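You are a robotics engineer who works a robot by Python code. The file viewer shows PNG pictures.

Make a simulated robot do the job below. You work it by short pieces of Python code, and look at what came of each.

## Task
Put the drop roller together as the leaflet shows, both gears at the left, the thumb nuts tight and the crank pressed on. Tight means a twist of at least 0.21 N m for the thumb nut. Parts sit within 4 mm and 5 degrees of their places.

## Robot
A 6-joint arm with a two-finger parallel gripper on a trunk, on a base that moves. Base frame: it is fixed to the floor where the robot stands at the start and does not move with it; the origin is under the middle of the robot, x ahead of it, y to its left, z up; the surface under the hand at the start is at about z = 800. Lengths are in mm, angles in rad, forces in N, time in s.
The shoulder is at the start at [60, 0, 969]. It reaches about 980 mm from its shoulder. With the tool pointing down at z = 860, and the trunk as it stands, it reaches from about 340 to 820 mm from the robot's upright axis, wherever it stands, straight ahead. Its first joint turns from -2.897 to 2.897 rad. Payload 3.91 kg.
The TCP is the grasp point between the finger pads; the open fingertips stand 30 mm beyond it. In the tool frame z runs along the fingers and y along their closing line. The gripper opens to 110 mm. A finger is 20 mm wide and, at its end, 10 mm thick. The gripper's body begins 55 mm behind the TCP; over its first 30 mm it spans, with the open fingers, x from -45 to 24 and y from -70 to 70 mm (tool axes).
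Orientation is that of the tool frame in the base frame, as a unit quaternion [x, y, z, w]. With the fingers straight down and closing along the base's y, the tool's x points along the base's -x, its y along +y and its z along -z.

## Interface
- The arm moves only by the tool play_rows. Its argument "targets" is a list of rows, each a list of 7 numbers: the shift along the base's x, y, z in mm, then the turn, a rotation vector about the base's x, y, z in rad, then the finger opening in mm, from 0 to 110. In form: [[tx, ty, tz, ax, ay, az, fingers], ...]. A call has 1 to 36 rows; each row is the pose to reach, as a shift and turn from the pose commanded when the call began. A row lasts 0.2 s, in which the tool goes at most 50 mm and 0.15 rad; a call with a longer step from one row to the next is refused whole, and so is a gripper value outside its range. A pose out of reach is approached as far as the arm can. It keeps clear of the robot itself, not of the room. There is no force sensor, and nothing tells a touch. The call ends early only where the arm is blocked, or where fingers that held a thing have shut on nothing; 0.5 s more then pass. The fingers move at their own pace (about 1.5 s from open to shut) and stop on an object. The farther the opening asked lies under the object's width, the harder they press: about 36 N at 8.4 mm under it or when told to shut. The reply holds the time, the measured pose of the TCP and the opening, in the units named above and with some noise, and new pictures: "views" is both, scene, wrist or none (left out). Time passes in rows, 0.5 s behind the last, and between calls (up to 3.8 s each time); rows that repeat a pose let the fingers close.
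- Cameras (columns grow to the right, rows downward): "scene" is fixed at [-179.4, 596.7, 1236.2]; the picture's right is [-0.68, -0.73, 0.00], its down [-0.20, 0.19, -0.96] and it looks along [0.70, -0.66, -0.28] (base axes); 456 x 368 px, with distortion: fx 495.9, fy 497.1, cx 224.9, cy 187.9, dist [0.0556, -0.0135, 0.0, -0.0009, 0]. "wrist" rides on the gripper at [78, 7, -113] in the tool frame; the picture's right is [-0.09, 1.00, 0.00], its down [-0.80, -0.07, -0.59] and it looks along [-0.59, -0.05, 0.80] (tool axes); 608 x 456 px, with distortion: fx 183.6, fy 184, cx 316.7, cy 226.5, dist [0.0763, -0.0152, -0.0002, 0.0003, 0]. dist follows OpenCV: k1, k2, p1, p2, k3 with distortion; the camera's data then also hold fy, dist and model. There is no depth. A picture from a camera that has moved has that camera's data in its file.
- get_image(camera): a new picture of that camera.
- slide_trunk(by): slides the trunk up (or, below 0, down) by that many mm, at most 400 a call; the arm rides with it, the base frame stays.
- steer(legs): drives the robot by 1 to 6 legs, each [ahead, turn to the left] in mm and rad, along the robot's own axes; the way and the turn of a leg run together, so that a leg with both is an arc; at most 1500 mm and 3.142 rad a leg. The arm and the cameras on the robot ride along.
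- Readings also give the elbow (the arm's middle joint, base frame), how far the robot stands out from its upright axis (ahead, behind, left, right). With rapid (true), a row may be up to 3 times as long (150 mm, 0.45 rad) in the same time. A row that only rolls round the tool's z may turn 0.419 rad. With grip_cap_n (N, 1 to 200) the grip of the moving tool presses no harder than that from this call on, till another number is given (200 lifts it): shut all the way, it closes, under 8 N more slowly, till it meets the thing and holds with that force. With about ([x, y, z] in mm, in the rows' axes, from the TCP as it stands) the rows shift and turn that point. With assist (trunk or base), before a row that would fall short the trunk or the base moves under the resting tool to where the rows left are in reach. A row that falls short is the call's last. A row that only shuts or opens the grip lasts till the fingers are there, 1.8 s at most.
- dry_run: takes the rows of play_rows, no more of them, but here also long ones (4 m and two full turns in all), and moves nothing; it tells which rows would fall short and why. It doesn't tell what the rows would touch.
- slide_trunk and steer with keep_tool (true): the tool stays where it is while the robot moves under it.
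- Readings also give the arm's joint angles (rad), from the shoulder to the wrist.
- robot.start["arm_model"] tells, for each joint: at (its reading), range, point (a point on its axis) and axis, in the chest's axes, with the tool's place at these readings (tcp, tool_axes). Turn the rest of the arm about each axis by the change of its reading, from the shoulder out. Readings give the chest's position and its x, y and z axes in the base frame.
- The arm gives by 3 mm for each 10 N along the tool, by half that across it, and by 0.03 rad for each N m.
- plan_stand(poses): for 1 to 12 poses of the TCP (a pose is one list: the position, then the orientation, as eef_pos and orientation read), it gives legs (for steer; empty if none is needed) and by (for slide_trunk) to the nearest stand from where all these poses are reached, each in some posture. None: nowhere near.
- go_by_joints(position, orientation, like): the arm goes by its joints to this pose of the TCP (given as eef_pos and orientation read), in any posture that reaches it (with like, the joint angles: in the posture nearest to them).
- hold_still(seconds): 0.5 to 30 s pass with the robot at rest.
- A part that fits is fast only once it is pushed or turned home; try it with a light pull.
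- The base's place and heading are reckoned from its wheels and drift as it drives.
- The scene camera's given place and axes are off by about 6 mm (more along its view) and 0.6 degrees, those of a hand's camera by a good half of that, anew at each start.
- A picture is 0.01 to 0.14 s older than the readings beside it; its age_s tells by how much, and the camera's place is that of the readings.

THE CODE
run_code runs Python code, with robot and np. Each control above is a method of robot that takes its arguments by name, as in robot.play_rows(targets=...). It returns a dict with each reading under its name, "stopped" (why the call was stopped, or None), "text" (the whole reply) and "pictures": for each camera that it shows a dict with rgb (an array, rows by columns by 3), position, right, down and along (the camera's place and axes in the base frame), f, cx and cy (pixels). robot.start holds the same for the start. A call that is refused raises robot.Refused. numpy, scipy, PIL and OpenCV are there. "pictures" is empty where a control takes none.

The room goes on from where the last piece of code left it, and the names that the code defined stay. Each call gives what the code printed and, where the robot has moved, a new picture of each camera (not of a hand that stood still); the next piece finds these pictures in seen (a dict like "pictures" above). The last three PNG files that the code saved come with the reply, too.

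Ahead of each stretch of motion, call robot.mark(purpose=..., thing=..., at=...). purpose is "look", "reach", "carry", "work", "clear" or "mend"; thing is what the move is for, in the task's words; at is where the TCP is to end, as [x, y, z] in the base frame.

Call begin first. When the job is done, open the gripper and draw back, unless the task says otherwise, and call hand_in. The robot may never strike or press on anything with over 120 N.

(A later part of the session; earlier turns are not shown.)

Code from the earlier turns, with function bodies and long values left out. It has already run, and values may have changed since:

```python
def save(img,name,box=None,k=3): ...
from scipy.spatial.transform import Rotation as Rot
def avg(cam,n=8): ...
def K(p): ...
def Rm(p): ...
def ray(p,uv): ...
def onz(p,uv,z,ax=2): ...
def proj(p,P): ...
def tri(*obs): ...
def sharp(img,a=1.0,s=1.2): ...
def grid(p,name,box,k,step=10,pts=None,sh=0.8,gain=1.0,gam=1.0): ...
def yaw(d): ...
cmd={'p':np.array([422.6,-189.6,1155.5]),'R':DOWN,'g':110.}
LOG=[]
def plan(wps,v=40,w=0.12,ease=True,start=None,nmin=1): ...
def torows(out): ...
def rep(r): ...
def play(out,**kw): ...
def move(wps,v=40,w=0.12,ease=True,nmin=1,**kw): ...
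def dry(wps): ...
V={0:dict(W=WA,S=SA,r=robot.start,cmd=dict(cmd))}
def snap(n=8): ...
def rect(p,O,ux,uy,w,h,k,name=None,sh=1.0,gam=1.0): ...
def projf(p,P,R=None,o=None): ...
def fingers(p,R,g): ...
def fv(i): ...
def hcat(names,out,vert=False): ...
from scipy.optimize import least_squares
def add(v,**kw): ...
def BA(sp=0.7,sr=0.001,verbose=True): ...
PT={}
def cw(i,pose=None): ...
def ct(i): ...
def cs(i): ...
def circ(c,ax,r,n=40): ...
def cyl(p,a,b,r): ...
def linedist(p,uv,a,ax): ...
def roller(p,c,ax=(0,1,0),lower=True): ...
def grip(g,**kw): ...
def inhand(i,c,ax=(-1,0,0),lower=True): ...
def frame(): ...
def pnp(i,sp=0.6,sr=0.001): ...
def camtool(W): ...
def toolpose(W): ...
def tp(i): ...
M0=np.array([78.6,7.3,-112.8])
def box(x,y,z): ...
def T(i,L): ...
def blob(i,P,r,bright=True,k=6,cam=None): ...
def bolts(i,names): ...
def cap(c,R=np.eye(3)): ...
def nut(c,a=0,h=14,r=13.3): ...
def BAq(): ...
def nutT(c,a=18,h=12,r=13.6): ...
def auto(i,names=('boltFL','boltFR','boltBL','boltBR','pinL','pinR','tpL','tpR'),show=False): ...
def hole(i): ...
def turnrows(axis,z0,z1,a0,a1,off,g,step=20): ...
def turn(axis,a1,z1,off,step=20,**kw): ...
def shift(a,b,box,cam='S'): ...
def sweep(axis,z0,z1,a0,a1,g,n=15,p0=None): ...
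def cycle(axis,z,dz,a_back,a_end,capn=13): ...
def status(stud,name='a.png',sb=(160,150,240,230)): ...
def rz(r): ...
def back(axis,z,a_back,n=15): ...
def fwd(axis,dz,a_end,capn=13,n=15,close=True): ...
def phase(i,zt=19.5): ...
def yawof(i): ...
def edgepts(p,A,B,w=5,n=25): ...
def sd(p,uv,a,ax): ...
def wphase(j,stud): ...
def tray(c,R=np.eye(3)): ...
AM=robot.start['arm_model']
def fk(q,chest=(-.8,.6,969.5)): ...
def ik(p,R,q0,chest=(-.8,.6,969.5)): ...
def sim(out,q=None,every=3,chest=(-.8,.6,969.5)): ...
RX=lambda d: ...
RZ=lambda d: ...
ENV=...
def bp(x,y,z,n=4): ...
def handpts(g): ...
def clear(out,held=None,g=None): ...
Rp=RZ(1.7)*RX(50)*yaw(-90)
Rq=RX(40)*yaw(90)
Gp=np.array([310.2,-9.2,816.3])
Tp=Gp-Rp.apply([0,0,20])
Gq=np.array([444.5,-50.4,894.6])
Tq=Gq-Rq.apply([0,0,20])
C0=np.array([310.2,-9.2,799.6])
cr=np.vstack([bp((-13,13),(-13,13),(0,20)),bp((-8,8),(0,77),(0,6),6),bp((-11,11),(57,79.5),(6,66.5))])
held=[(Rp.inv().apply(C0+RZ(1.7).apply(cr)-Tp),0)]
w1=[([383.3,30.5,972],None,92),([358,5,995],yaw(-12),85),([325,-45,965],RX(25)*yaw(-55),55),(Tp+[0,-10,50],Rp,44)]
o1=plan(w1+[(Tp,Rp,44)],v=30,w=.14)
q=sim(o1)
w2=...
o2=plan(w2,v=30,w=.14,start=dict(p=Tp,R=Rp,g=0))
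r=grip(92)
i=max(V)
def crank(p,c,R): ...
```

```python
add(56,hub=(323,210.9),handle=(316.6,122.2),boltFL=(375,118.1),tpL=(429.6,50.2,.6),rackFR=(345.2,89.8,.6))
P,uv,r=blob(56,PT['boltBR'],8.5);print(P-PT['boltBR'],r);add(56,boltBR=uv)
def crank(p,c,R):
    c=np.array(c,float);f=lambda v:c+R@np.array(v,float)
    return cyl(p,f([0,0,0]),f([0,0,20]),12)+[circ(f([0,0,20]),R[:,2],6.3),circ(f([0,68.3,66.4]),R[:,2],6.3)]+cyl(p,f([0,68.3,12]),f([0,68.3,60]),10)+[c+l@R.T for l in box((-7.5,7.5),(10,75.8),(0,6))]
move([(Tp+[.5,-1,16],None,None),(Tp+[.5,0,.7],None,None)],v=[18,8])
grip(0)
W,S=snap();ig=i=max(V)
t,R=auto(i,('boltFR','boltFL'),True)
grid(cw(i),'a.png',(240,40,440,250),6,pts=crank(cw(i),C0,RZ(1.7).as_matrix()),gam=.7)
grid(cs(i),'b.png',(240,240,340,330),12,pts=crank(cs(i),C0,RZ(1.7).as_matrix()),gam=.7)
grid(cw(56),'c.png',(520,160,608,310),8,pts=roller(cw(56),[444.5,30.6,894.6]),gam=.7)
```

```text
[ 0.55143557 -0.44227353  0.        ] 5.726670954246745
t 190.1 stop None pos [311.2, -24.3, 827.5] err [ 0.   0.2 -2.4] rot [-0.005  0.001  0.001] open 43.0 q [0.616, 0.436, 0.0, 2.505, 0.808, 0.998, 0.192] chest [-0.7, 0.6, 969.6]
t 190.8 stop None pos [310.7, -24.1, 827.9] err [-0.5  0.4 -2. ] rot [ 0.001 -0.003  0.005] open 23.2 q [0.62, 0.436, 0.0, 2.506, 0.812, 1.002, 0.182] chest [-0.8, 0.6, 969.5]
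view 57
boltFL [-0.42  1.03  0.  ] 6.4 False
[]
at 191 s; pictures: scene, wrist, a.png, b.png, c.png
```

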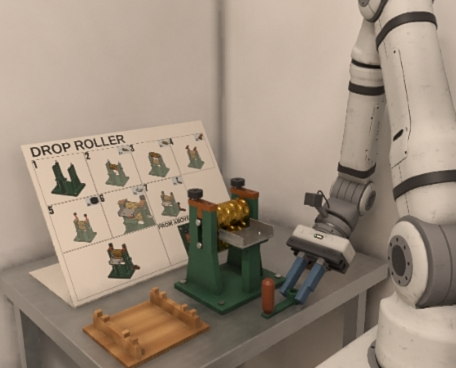

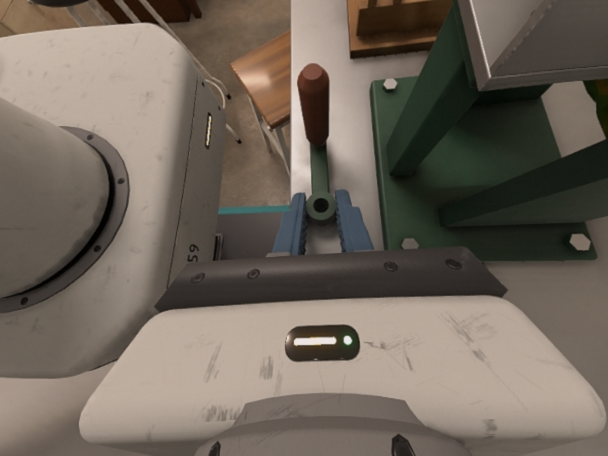

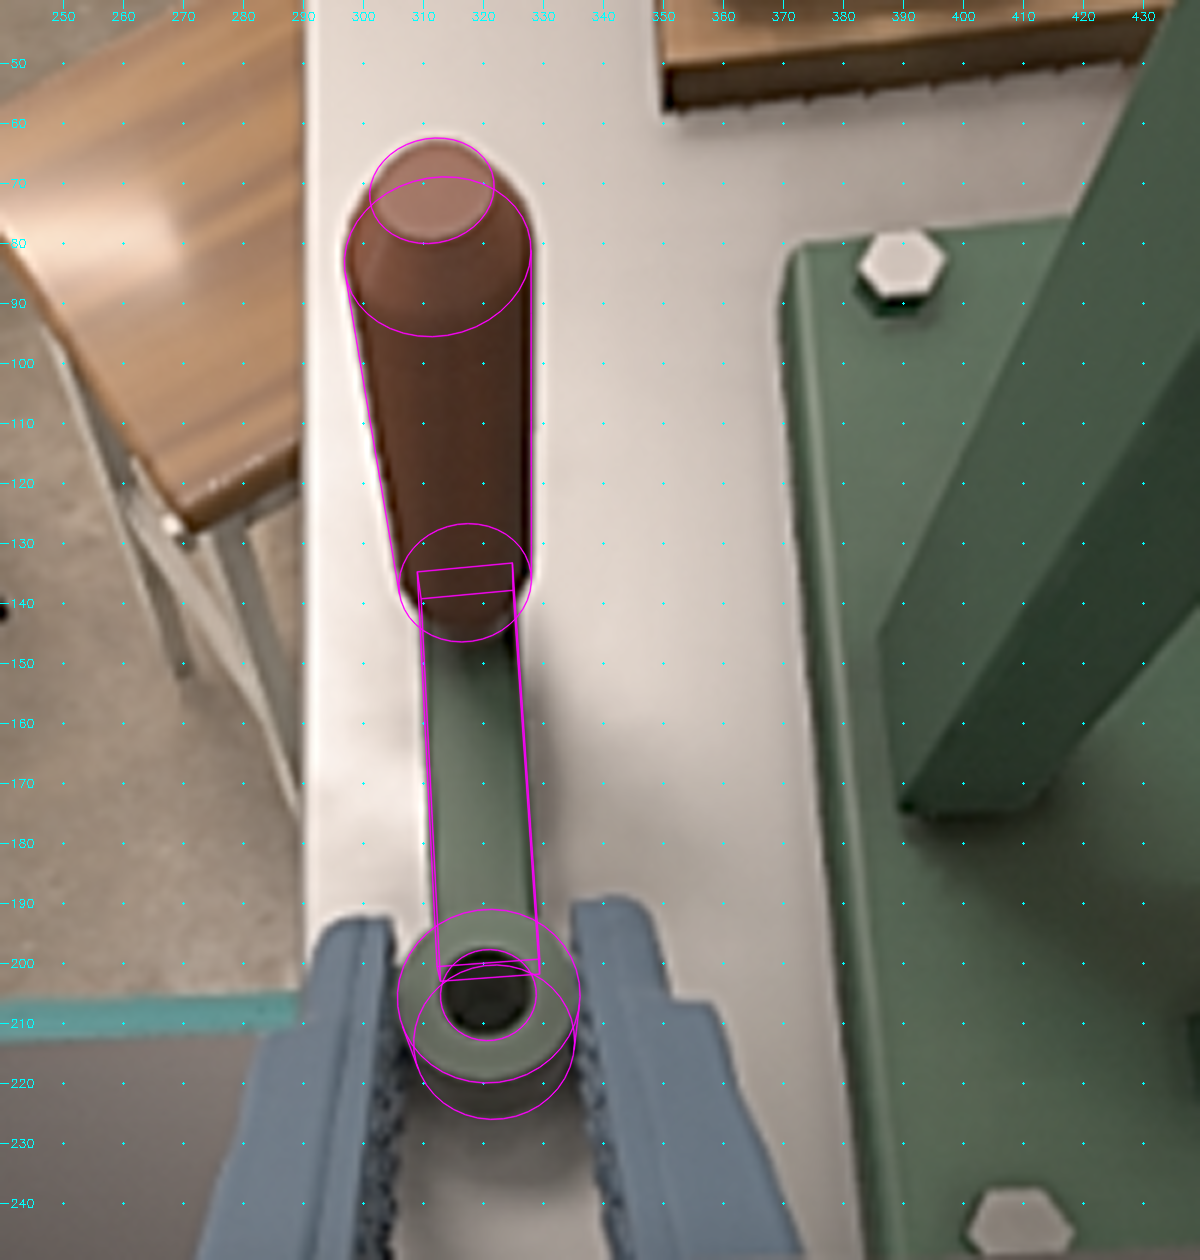

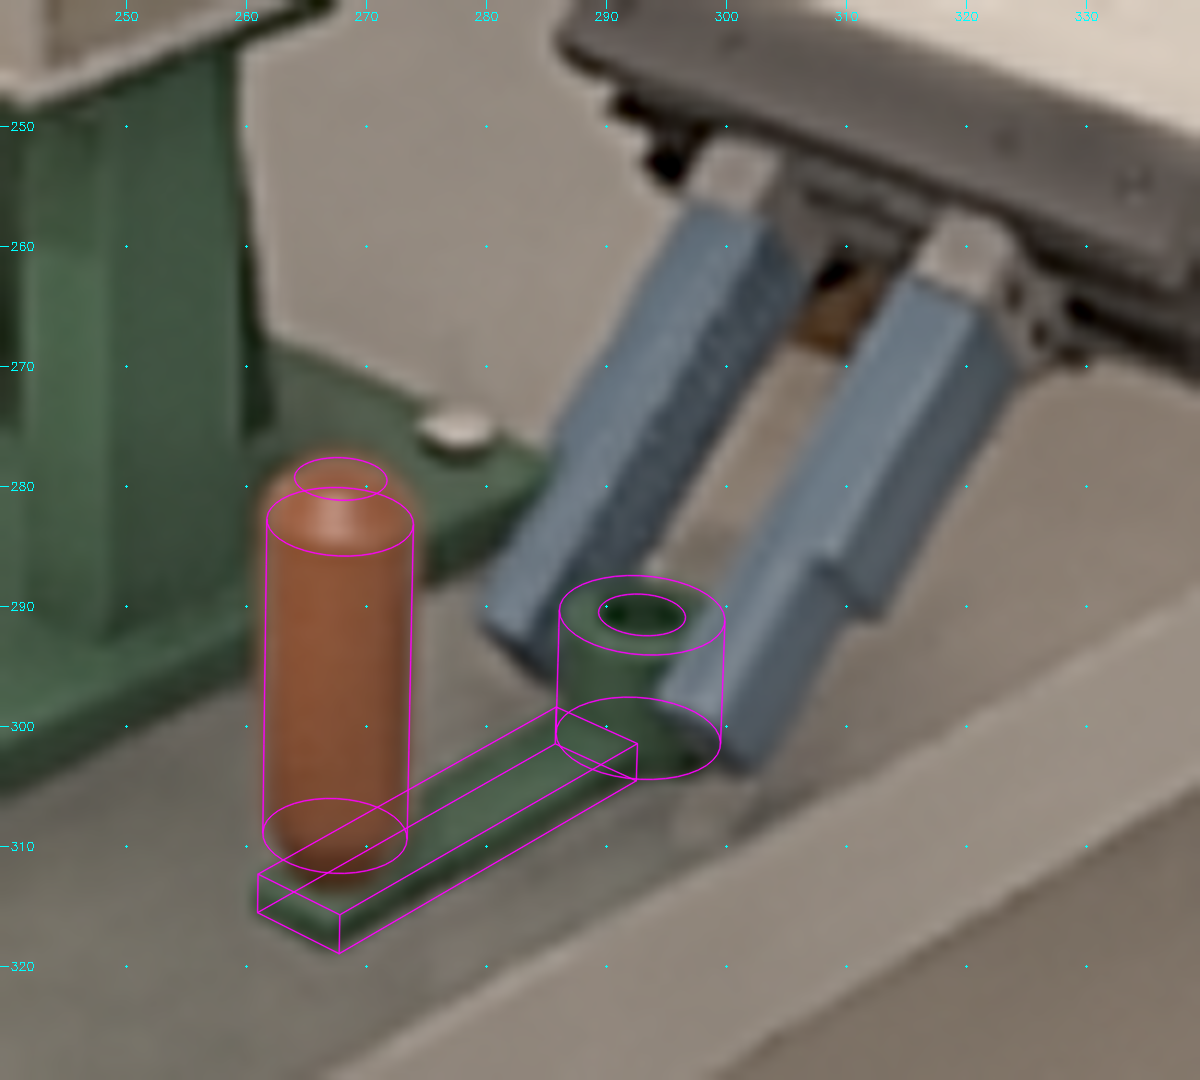

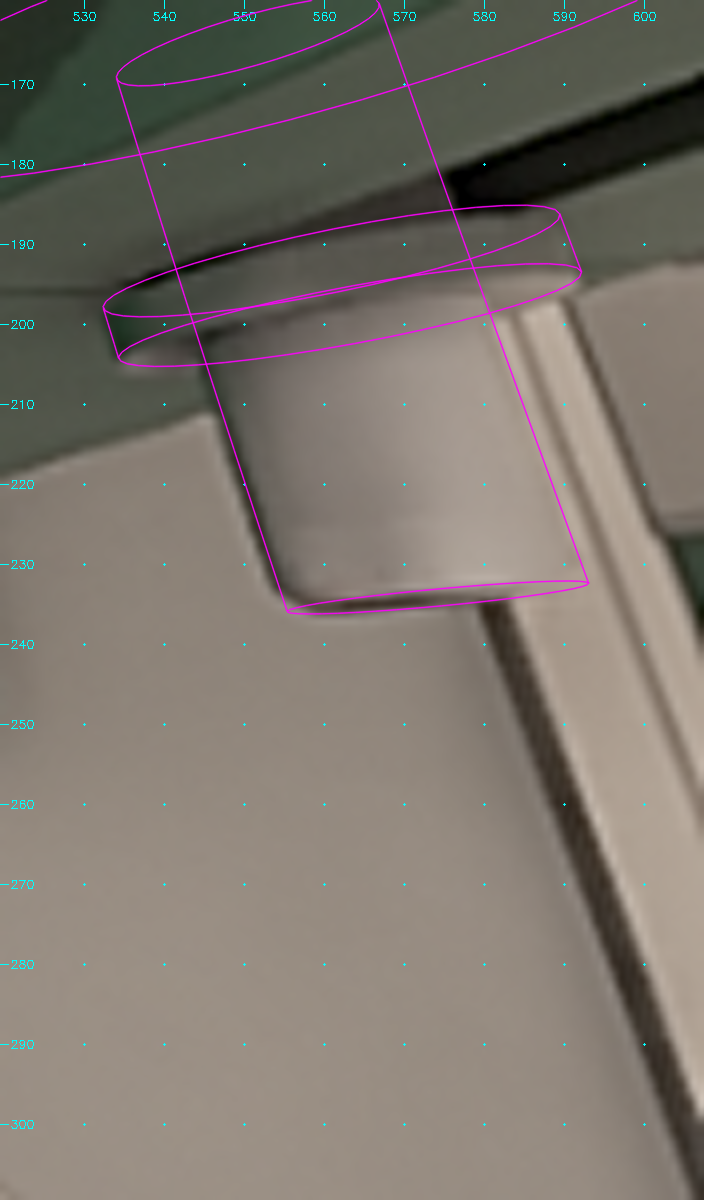

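```python
add(57,hub=(320.9,205),handle=(311.6,71.6),boltFL=(389.8,83.4),rackFR=(350,50.7,.6))
P,uv,r=blob(57,PT['boltBR'],8.5);print(P-PT['boltBR'],r);add(57,boltBR=uv)
BAq();t,R=tp(57);print(t,PT['hub'],PT['handle'],PT['studR'],PT['boltFR'])
CR=R.T@RZ(1.6).as_matrix();CP=R.T@(PT['hub']-[0,0,20]-t);print(CP,CR.round(3))
RT=np.array([[-1,0,0],[0,0,-1],[0,-1,0.]]);Rq=Rot.from_matrix(RT@CR.T);print((Rq*(RX(40)*yaw(90)).inv()).as_rotvec())
tq=lambda y,x=444.5,z=894.6: np.array([x,y,z])-Rq.apply(CP)
robot.mark(purpose='carry',thing='crank',at=tq(-60).round(1).tolist())
move([(Tp+[0,-3,35],Rp,0),([325,-55,915],RX(42)*yaw(-65),0),([375,-92,945],RX(32)*yaw(0),0)],v=[20,30,30],w=.14)
W,S=snap();i=max(V)
grid(ct(i),'a.png',(240,40,440,250),6,pts=crank(ct(i),CP,CR),gam=.7)
```

```text
[-0.40057006  0.24547163  0.        ] 5.602579009191651
cost 128.19172720794035 997 465
x [ -2.4366  -3.7131   3.0544  -0.0002  -0.001    0.0028 -10.6515  13.5654   5.8832   0.0074   0.0075  -0.006    1.1381  -0.4794  -0.2446] 
sd [0.1957 0.1618 0.4821 0.0007 0.0006 0.0007 1.8269 1.2222 1.943  0.002  0.0019 0.0013 0.1827 0.1715 0.4958]
8 rms 0.94 [('pinR', [-1.8, -2.7])]
[310.13902351 -24.42008416 827.94569069] [310.22221054  -9.2907218  819.62866824] [308.26321484  58.99731217 865.86335598] [463.73484186 -21.11570929 983.01839501] [374.80818273 -42.23973886 815.71239643]
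[-12.01718724   0.48631765  29.76758291] [[-0.004  0.642  0.767]
 [ 1.     0.004  0.003]
 [-0.001  0.767 -0.642]]
[-0.00143323 -0.00352267  0.00255805]
t 194.5 stop None pos [375.0, -91.7, 944.4] err [ 0.   0.3 -0.6] rot [-0.002  0.006  0.002] open 23.2 q [0.565, 0.134, 0.0, 2.246, 0.51, 1.14, -0.871] chest [-0.7, 0.6, 969.5]
view 58
at 195 s; pictures: scene, wrist, a.png
```

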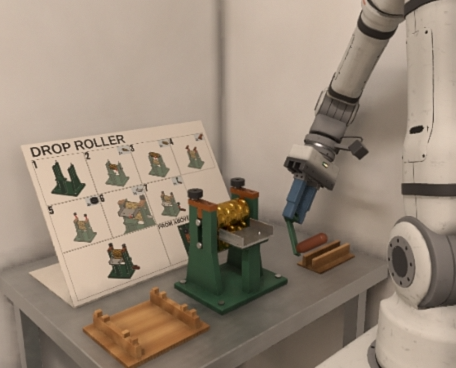

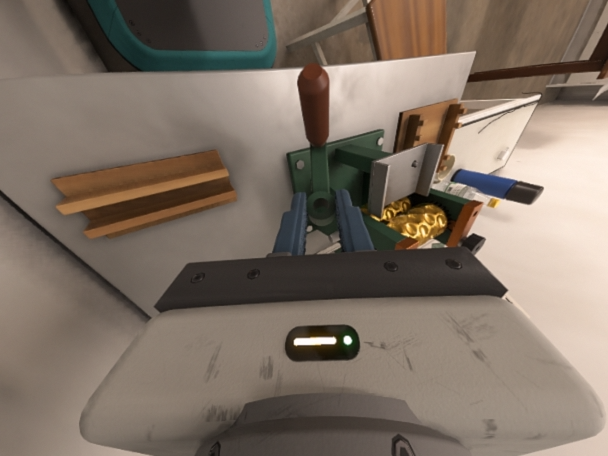

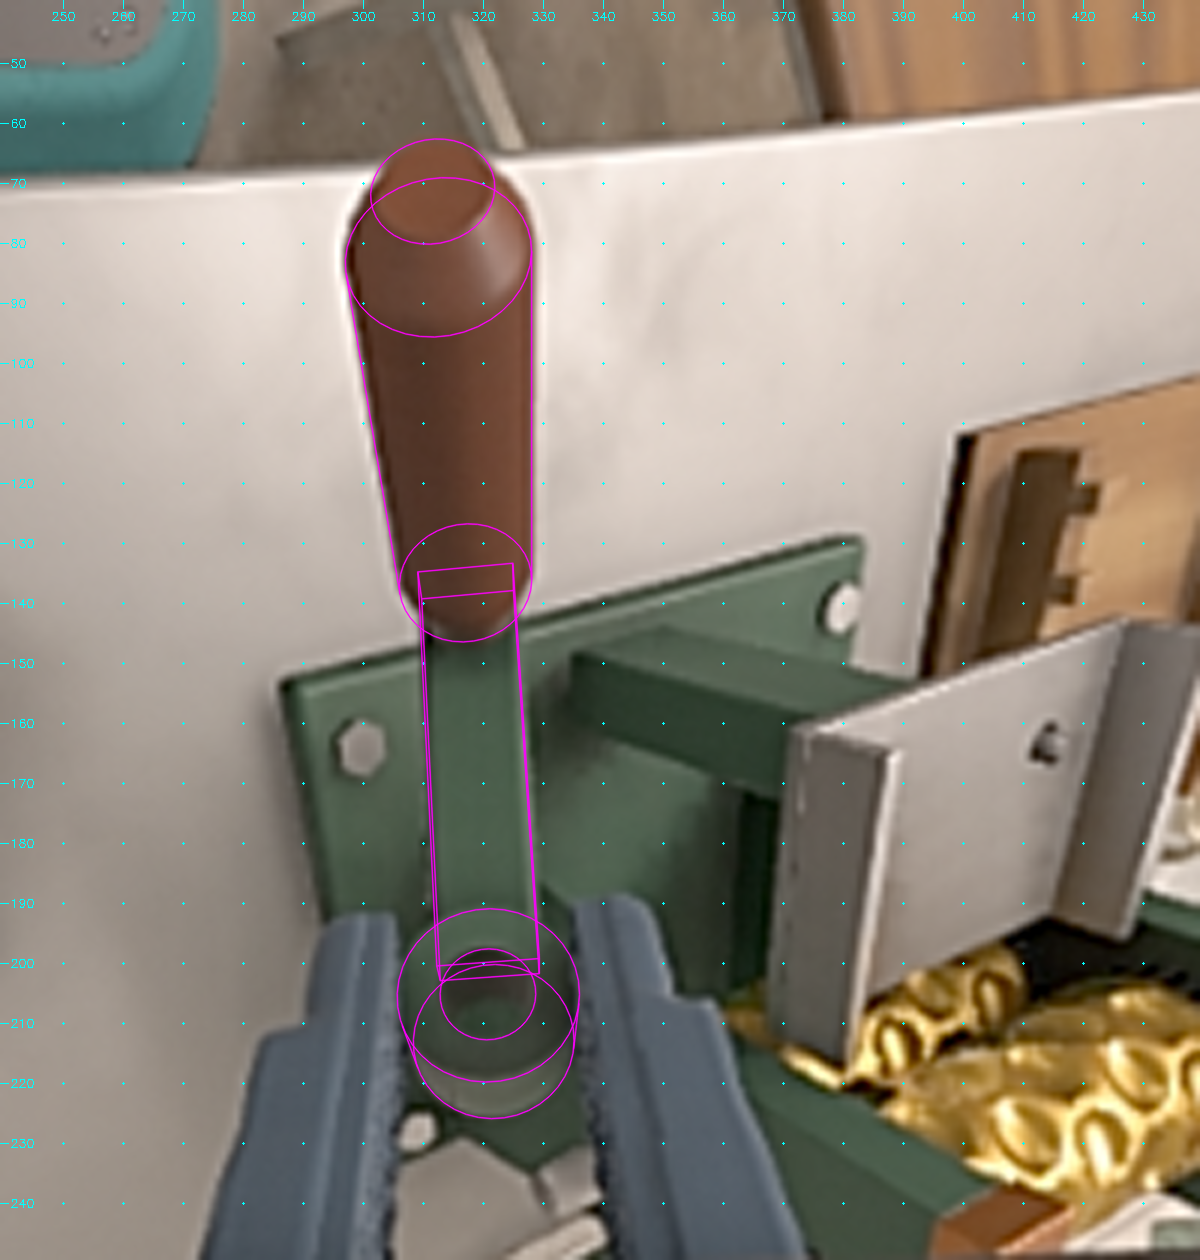

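```python
w=[([430,-95,932],RX(36)*yaw(72),0),(tq(-61)+[.5,0,1],Rq,0)]
clear(plan(w,v=25,w=.14),held,26)
move(w,v=[25,12],w=.14)
W,S=snap();i=max(V)
grid(cw(i),'a.png',(220,60,440,260),6,pts=crank(cw(i),tp(i)[0]+tp(i)[1]@CP,tp(i)[1]@CR)+[PT[k][None] for k in('boltFR','boltBR')],gam=.7)
grid(cw(i),'b.png',(290,175,355,255),14,gam=.6)
grid(cs(i),'c.png',(230,190,320,290),11,pts=crank(cs(i),tp(i)[0]+tp(i)[1]@CP,tp(i)[1]@CR),gam=.7)
print(tp(i)[0]+tp(i)[1]@CP,(tp(i)[1]@CR).round(3))
```

```text
{('hand', 'wall'): (20.1, 12), ('hand', 'prongR'): (27.3, 12), ('hand', 'shaft'): (11.1, 12), ('held', 'table'): (16.3, 12), ('held', 'plate'): (6.3, 12), ('held', 'prongR'): (24.7, 12), ('held', 'shaft'): (6.3, 12), ('held', 'rack'): (10.5, 10)}
t 197.6 stop None pos [444.6, -89.0, 909.8] err [-0.9  0.3 -0.9] rot [-0.002 -0.006 -0.005] open 23.2 q [0.522, 0.367, 0.0, 2.087, 0.653, 1.166, -2.508] chest [-0.8, 0.5, 969.6]
view 59
[444.439847   -61.09439949 894.57760123] [[-1.     0.004 -0.001]
 [ 0.001 -0.003 -1.   ]
 [-0.004 -1.     0.003]]
at 198 s; pictures: scene, wrist, a.png, b.png, c.png
```

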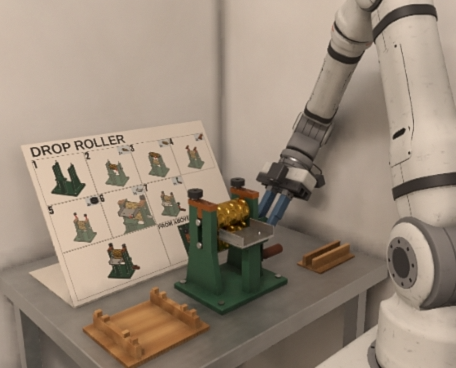

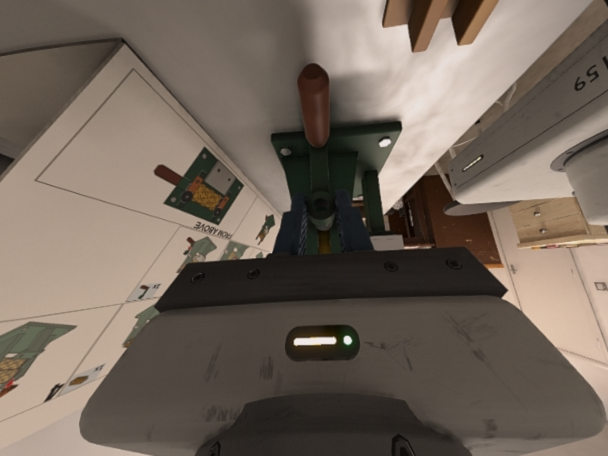

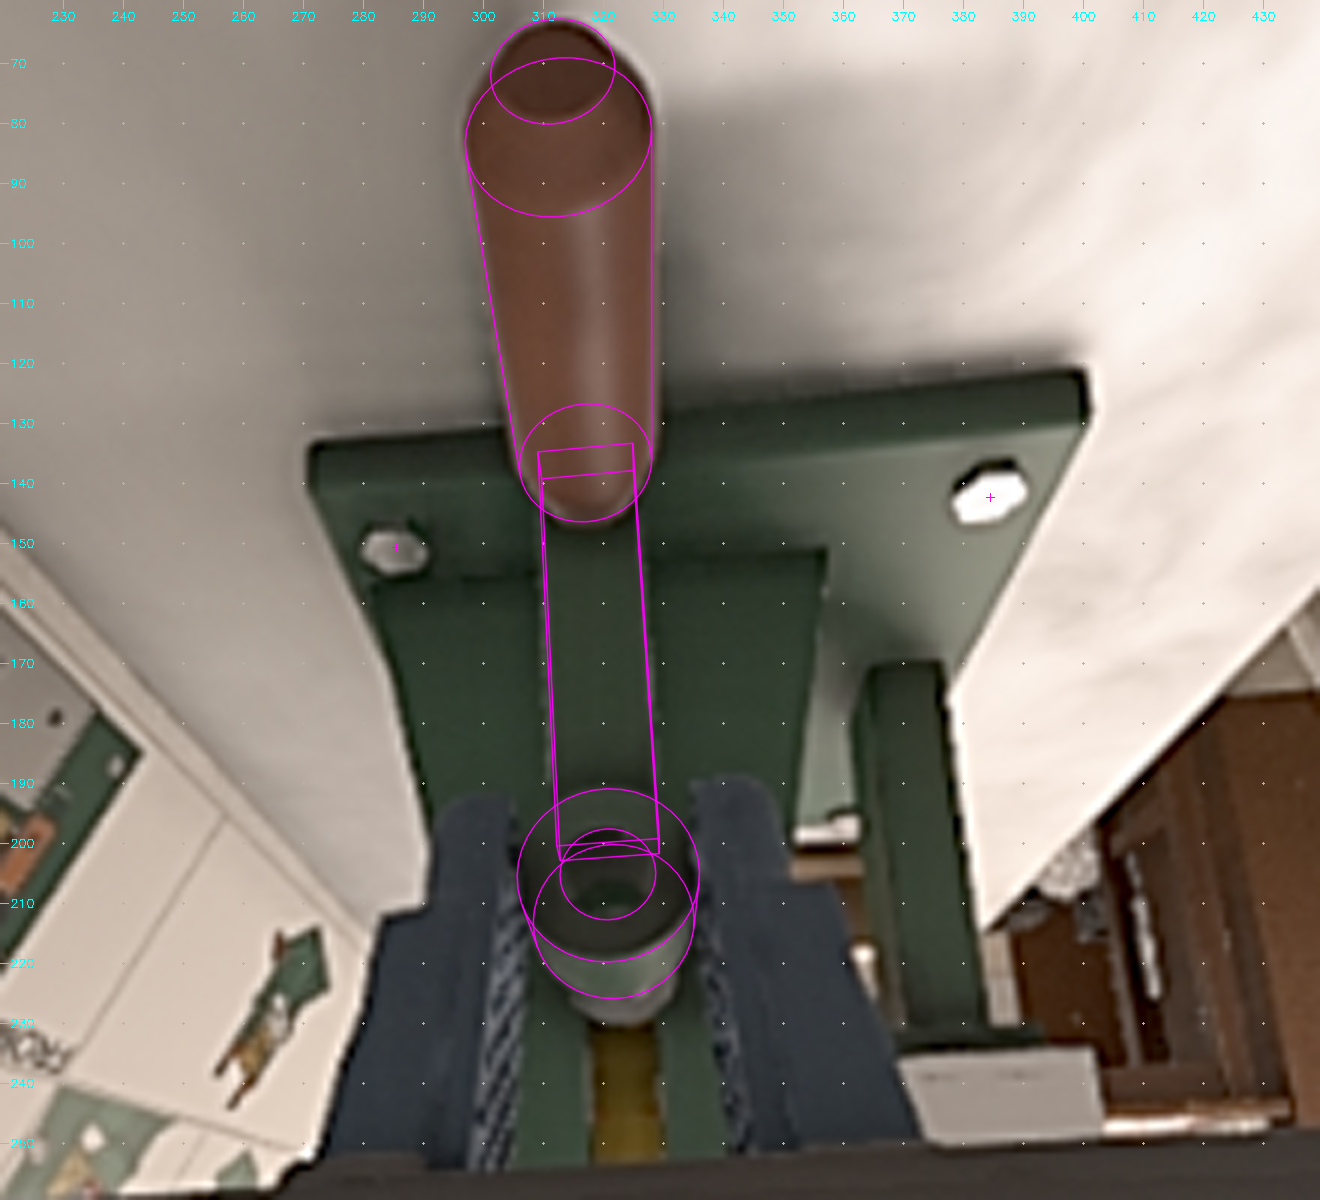

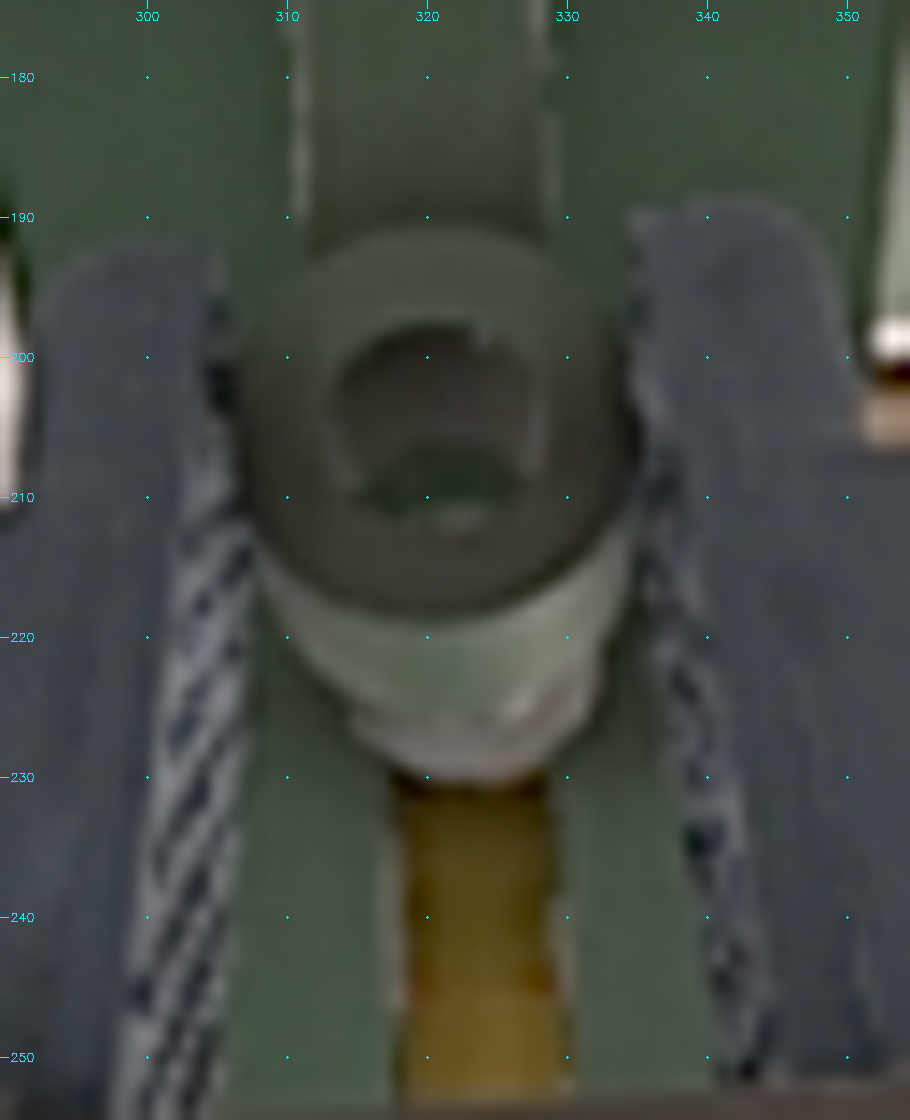

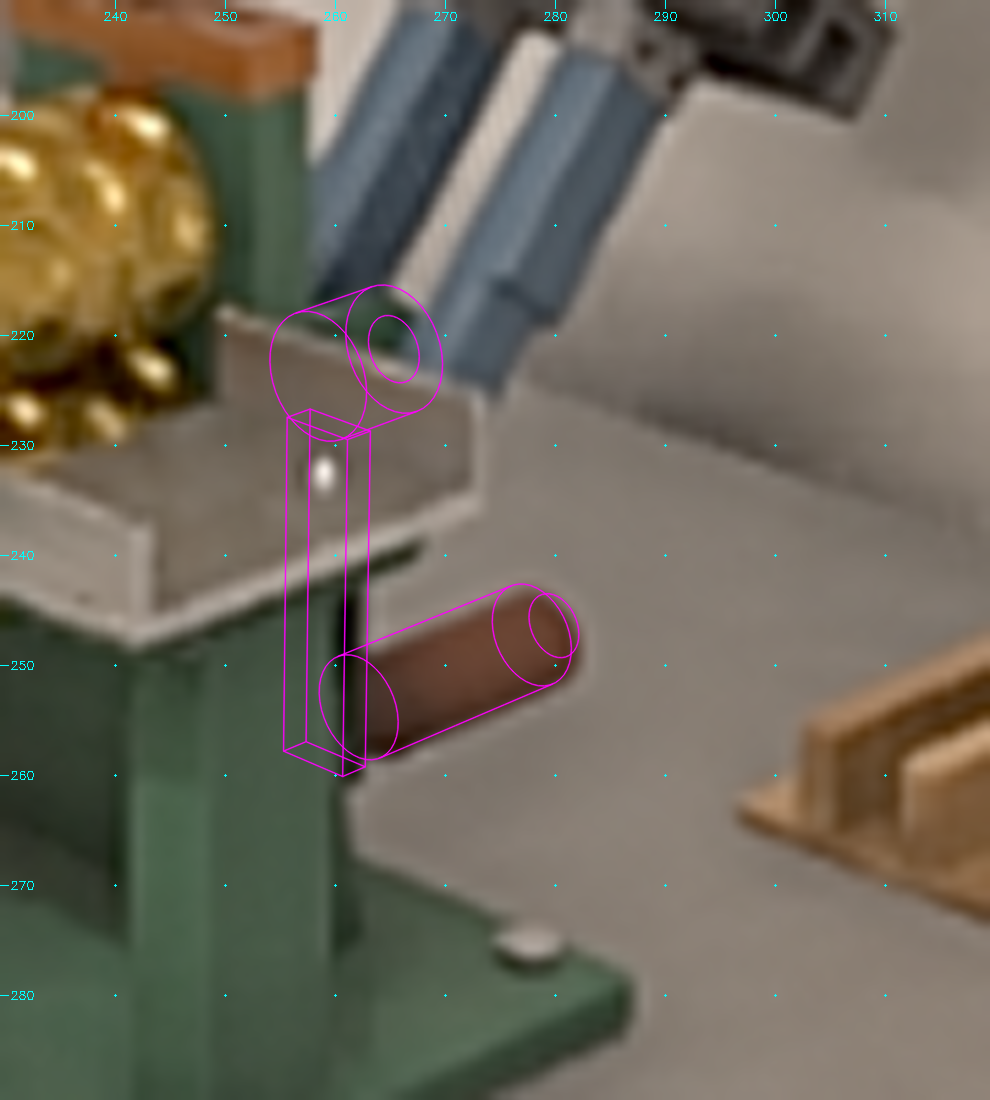

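```python
add(59,boltBR=(285.2,151.3),boltFR=(384.3,142.4));t,R=pnp(59);print(t+R@CP)
p=cw(59);c=t+R@CP
L=cyl(p,[444.5,-33.7,894.6],[444.5,-29.7,894.6],9.5)[:2]+[circ([444.5,-53.2,894.6],[0,1,0],5.2),circ([444.5,-51,894.6],[0,1,0],6),circ(c,[0,1,0],6.3)]+[np.array([[x,-28.3,900],[x,-28.3,940]]) for x in(437,452)]
grid(p,'a.png',(300,190,345,250),20,gam=.6,gain=1.5,pts=L,sh=.3)
grid(p,'b.png',(300,190,345,250),20,gam=.7,gain=2.2,sh=.3)
print(onz(p,(323,230.3),-29.7,1),onz(p,(322,210.8),-53,1),onz(p,(321,205.8),c[1],1))
```

```text
pnp 59 [444.56 -89.36 909.59] d [-0.2985  0.0093 -0.1949 -0.      0.0003 -0.0001] cost 0.9 vs cmd [-0.94 -0.04 -1.13]
[444.14011247 -61.08541236 894.38216848]
[444.44366244 -29.7        903.37866164] [443.93563375 -53.         889.71259401] [444.44288206 -61.08541236 887.64432366]
at 198 s; pictures: a.png, b.png
```

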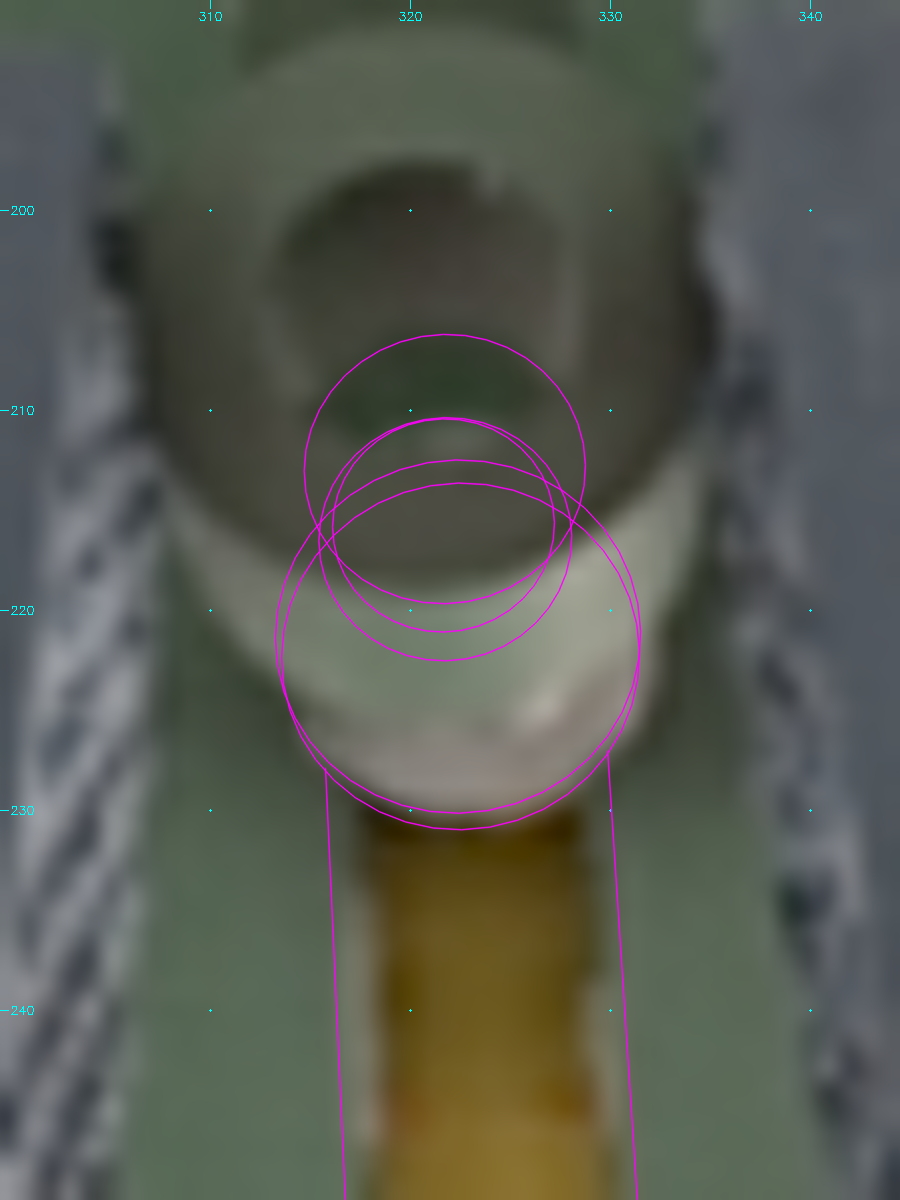

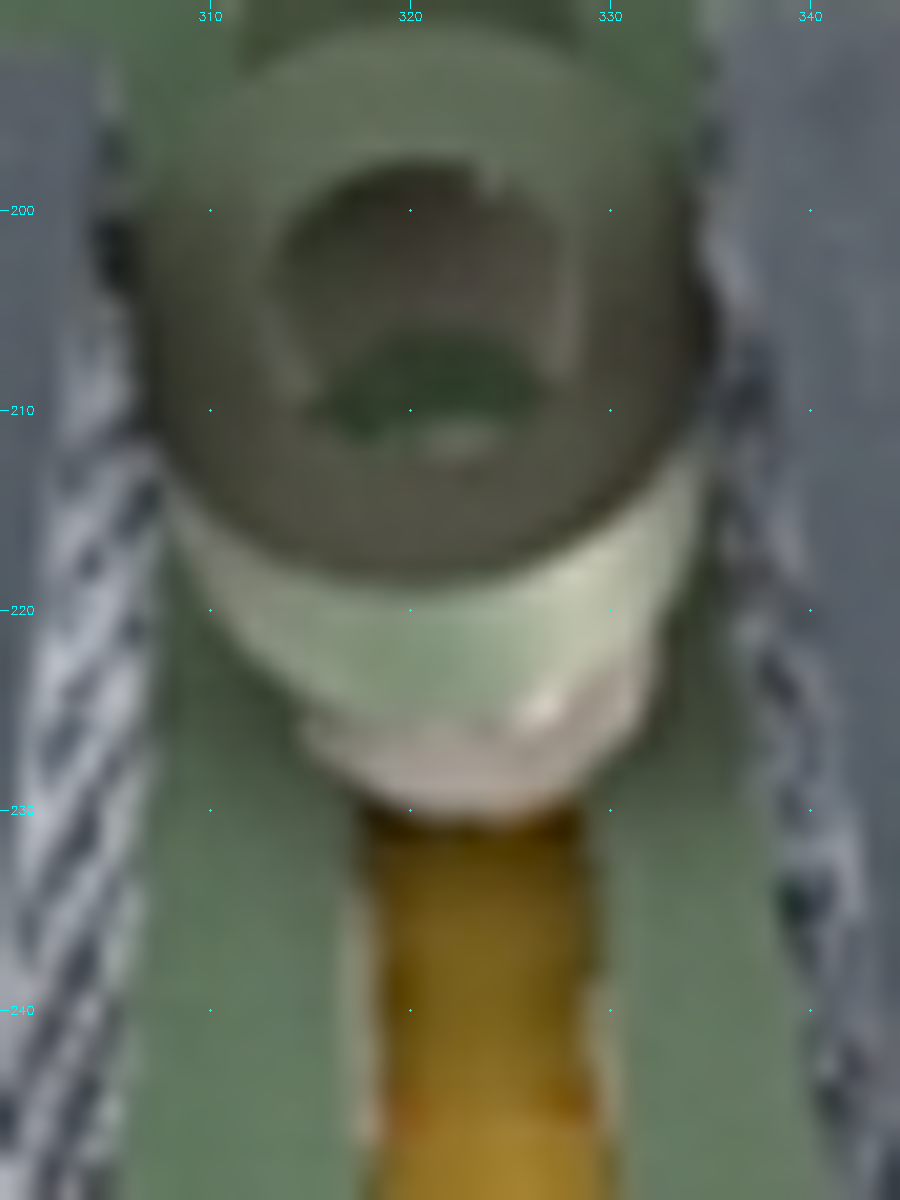

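```python
robot.mark(purpose='work',thing='crank',at=tq(-33).round(1).tolist())
P0=cmd['p'].copy()+[-.2,0,0]
move([(P0+[0,15,0],None,None)],v=3)
def cstat():
    W,S=snap();i=max(V)
    for b in('boltFR','boltBR'):
        P,uv,r=blob(i,PT[b],8.5)
        if np.linalg.norm(P-PT[b])<4: add(i,**{b:uv})
    t,R=pnp(i);print('hub inner face',(t+R@CP).round(2),'axis',(R@CR)[:,2].round(3))
    print('in hand',shift(59,i,(298,62,330,100),'W'),shift(59,i,(309,213,333,222),'W'))
    p=cw(i);grid(p,'a.png',(260,50,400,255),6,pts=crank(p,t+R@CP,R@CR),gam=.7)
    grid(p,'b.png',(295,180,350,250),16,gam=.7,gain=2,sh=.3)
    grid(cs(i),'c.png',(180,180,310,290),9,pts=crank(cs(i),t+R@CP,R@CR),gam=.7);return i
i=cstat()
```

```text
t 199.1 stop None pos [443.5, -75.3, 909.0] err [-1.8 -1.  -1.7] rot [-0.002 -0.006 -0.005] open 23.2 q [0.492, 0.353, 0.0, 2.11, 0.67, 1.148, -2.498] chest [-0.8, 0.6, 969.6]
view 60
pnp 60 [444.33 -74.35 909.24] d [ 0.2073  0.261   0.1026  0.0001  0.     -0.0001] cost 0.3 vs cmd [-0.97 -0.03 -1.48]
hub inner face [443.96 -46.06 894.06] axis [-0.002 -1.     0.002]
in hand (array([ 0.59, -0.38]), 0.891) (array([ 0.22, -0.18]), 0.964)
at 199 s; pictures: scene, wrist, a.png, b.png, c.png
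```

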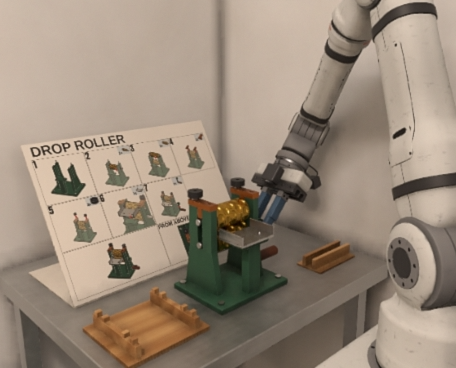

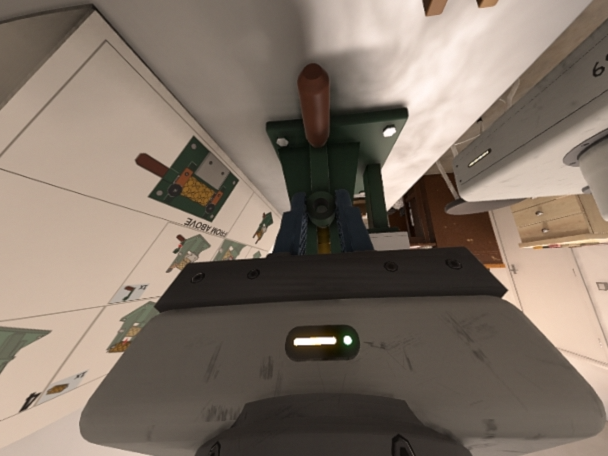

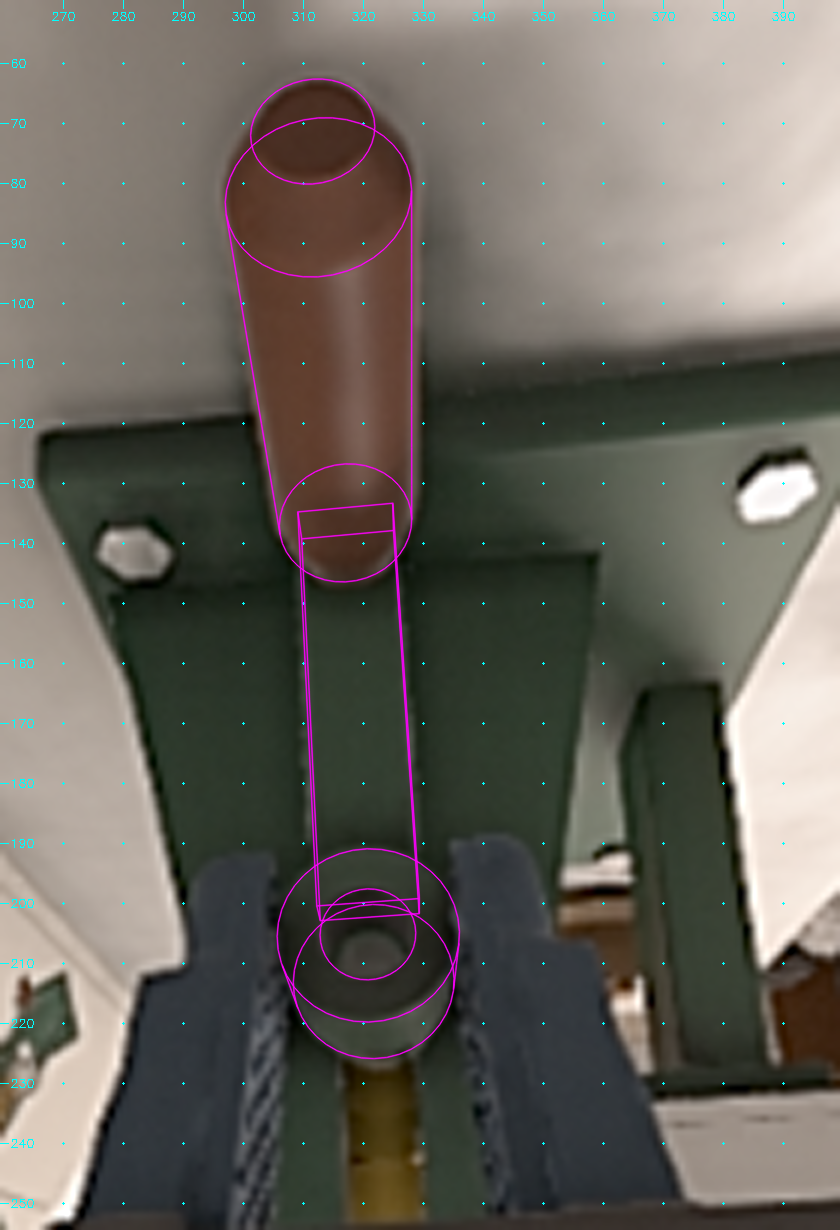

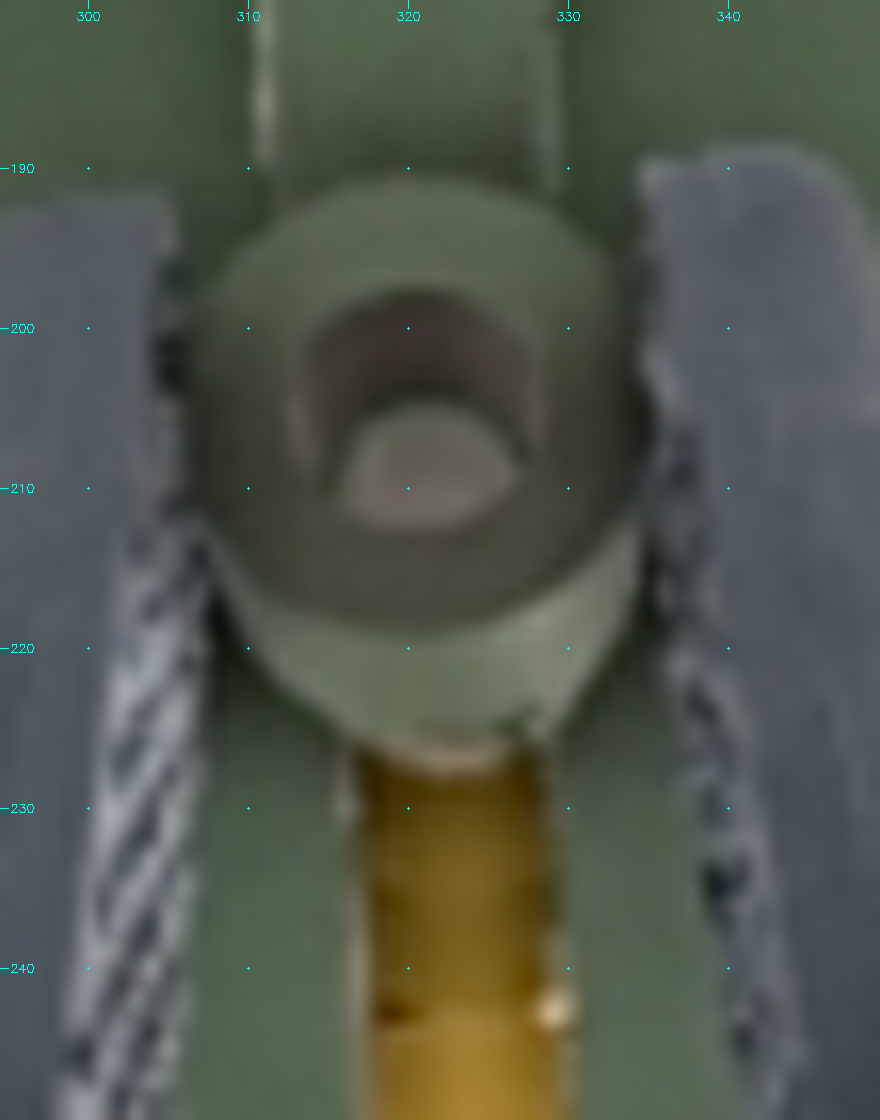

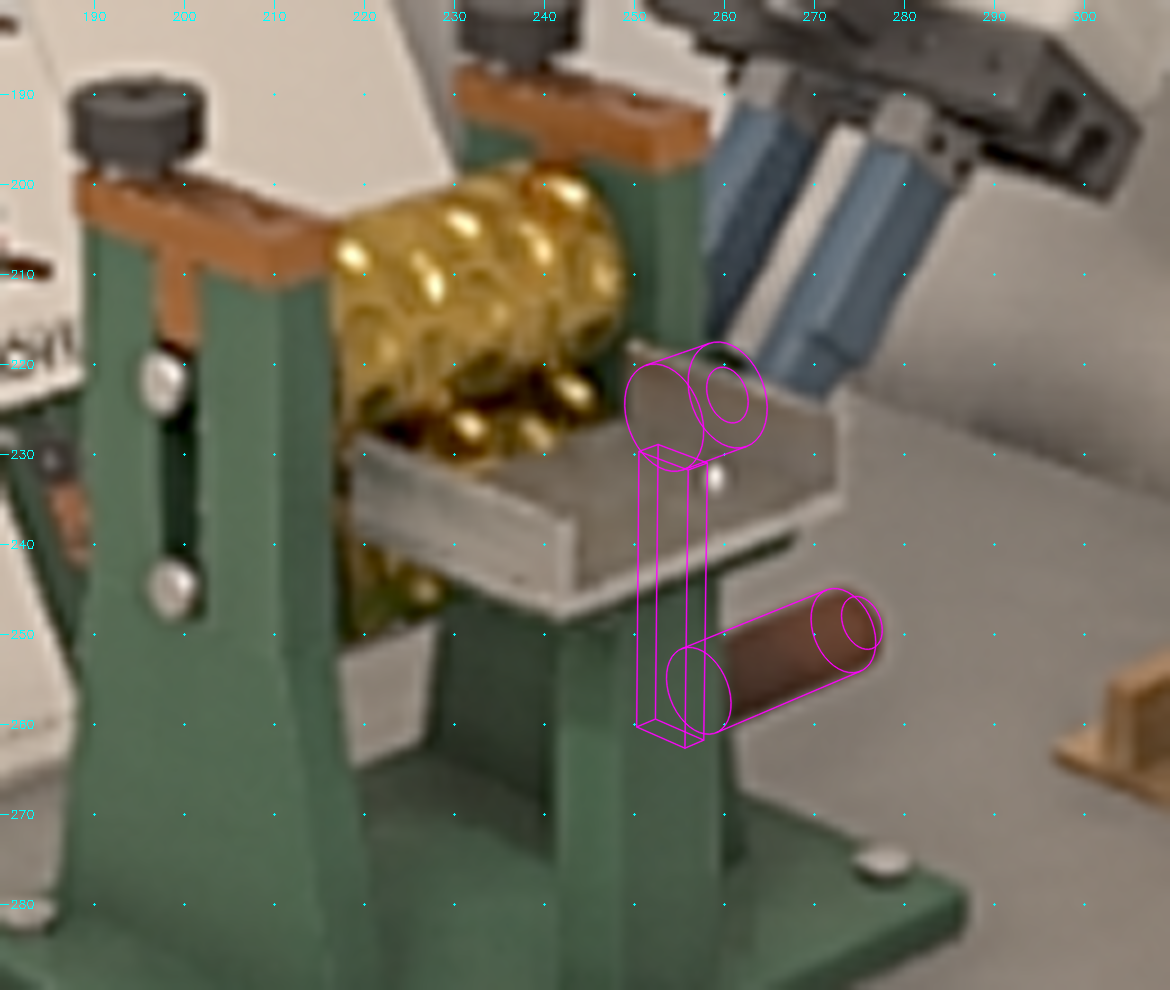

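```python
move([(P0+[0,27,0],None,None),(P0+[0,33,-1.4],None,None)],v=[3,2])
i=cstat();print('left journal',shift(59,i,(194,240,203,249)))
```

```text
t 201.1 stop None pos [443.8, -60.3, 910.9] err [-1.5 -4.   1.6] rot [-0.004 -0.007 -0.006] open 23.2 q [0.463, 0.337, 0.0, 2.131, 0.688, 1.127, -2.485] chest [0.7, -0.8, 969.9]
view 61
pnp 61 [444.28 -61.27 910.06] d [ 0.0421  0.1988 -0.5319  0.      0.     -0.0001] cost 1.2 vs cmd [-1.03 -4.95  0.74]
hub inner face [443.97 -33.03 894.78] axis [-0.004 -1.     0.005]
in hand (array([ 0.86, -0.79]), 0.701) (array([-1.49, -1.3 ]), 0.401)
left journal (array([-0.7 ,  0.09]), 0.984)
at 201 s; pictures: scene, wrist, a.png, b.png, c.png
```

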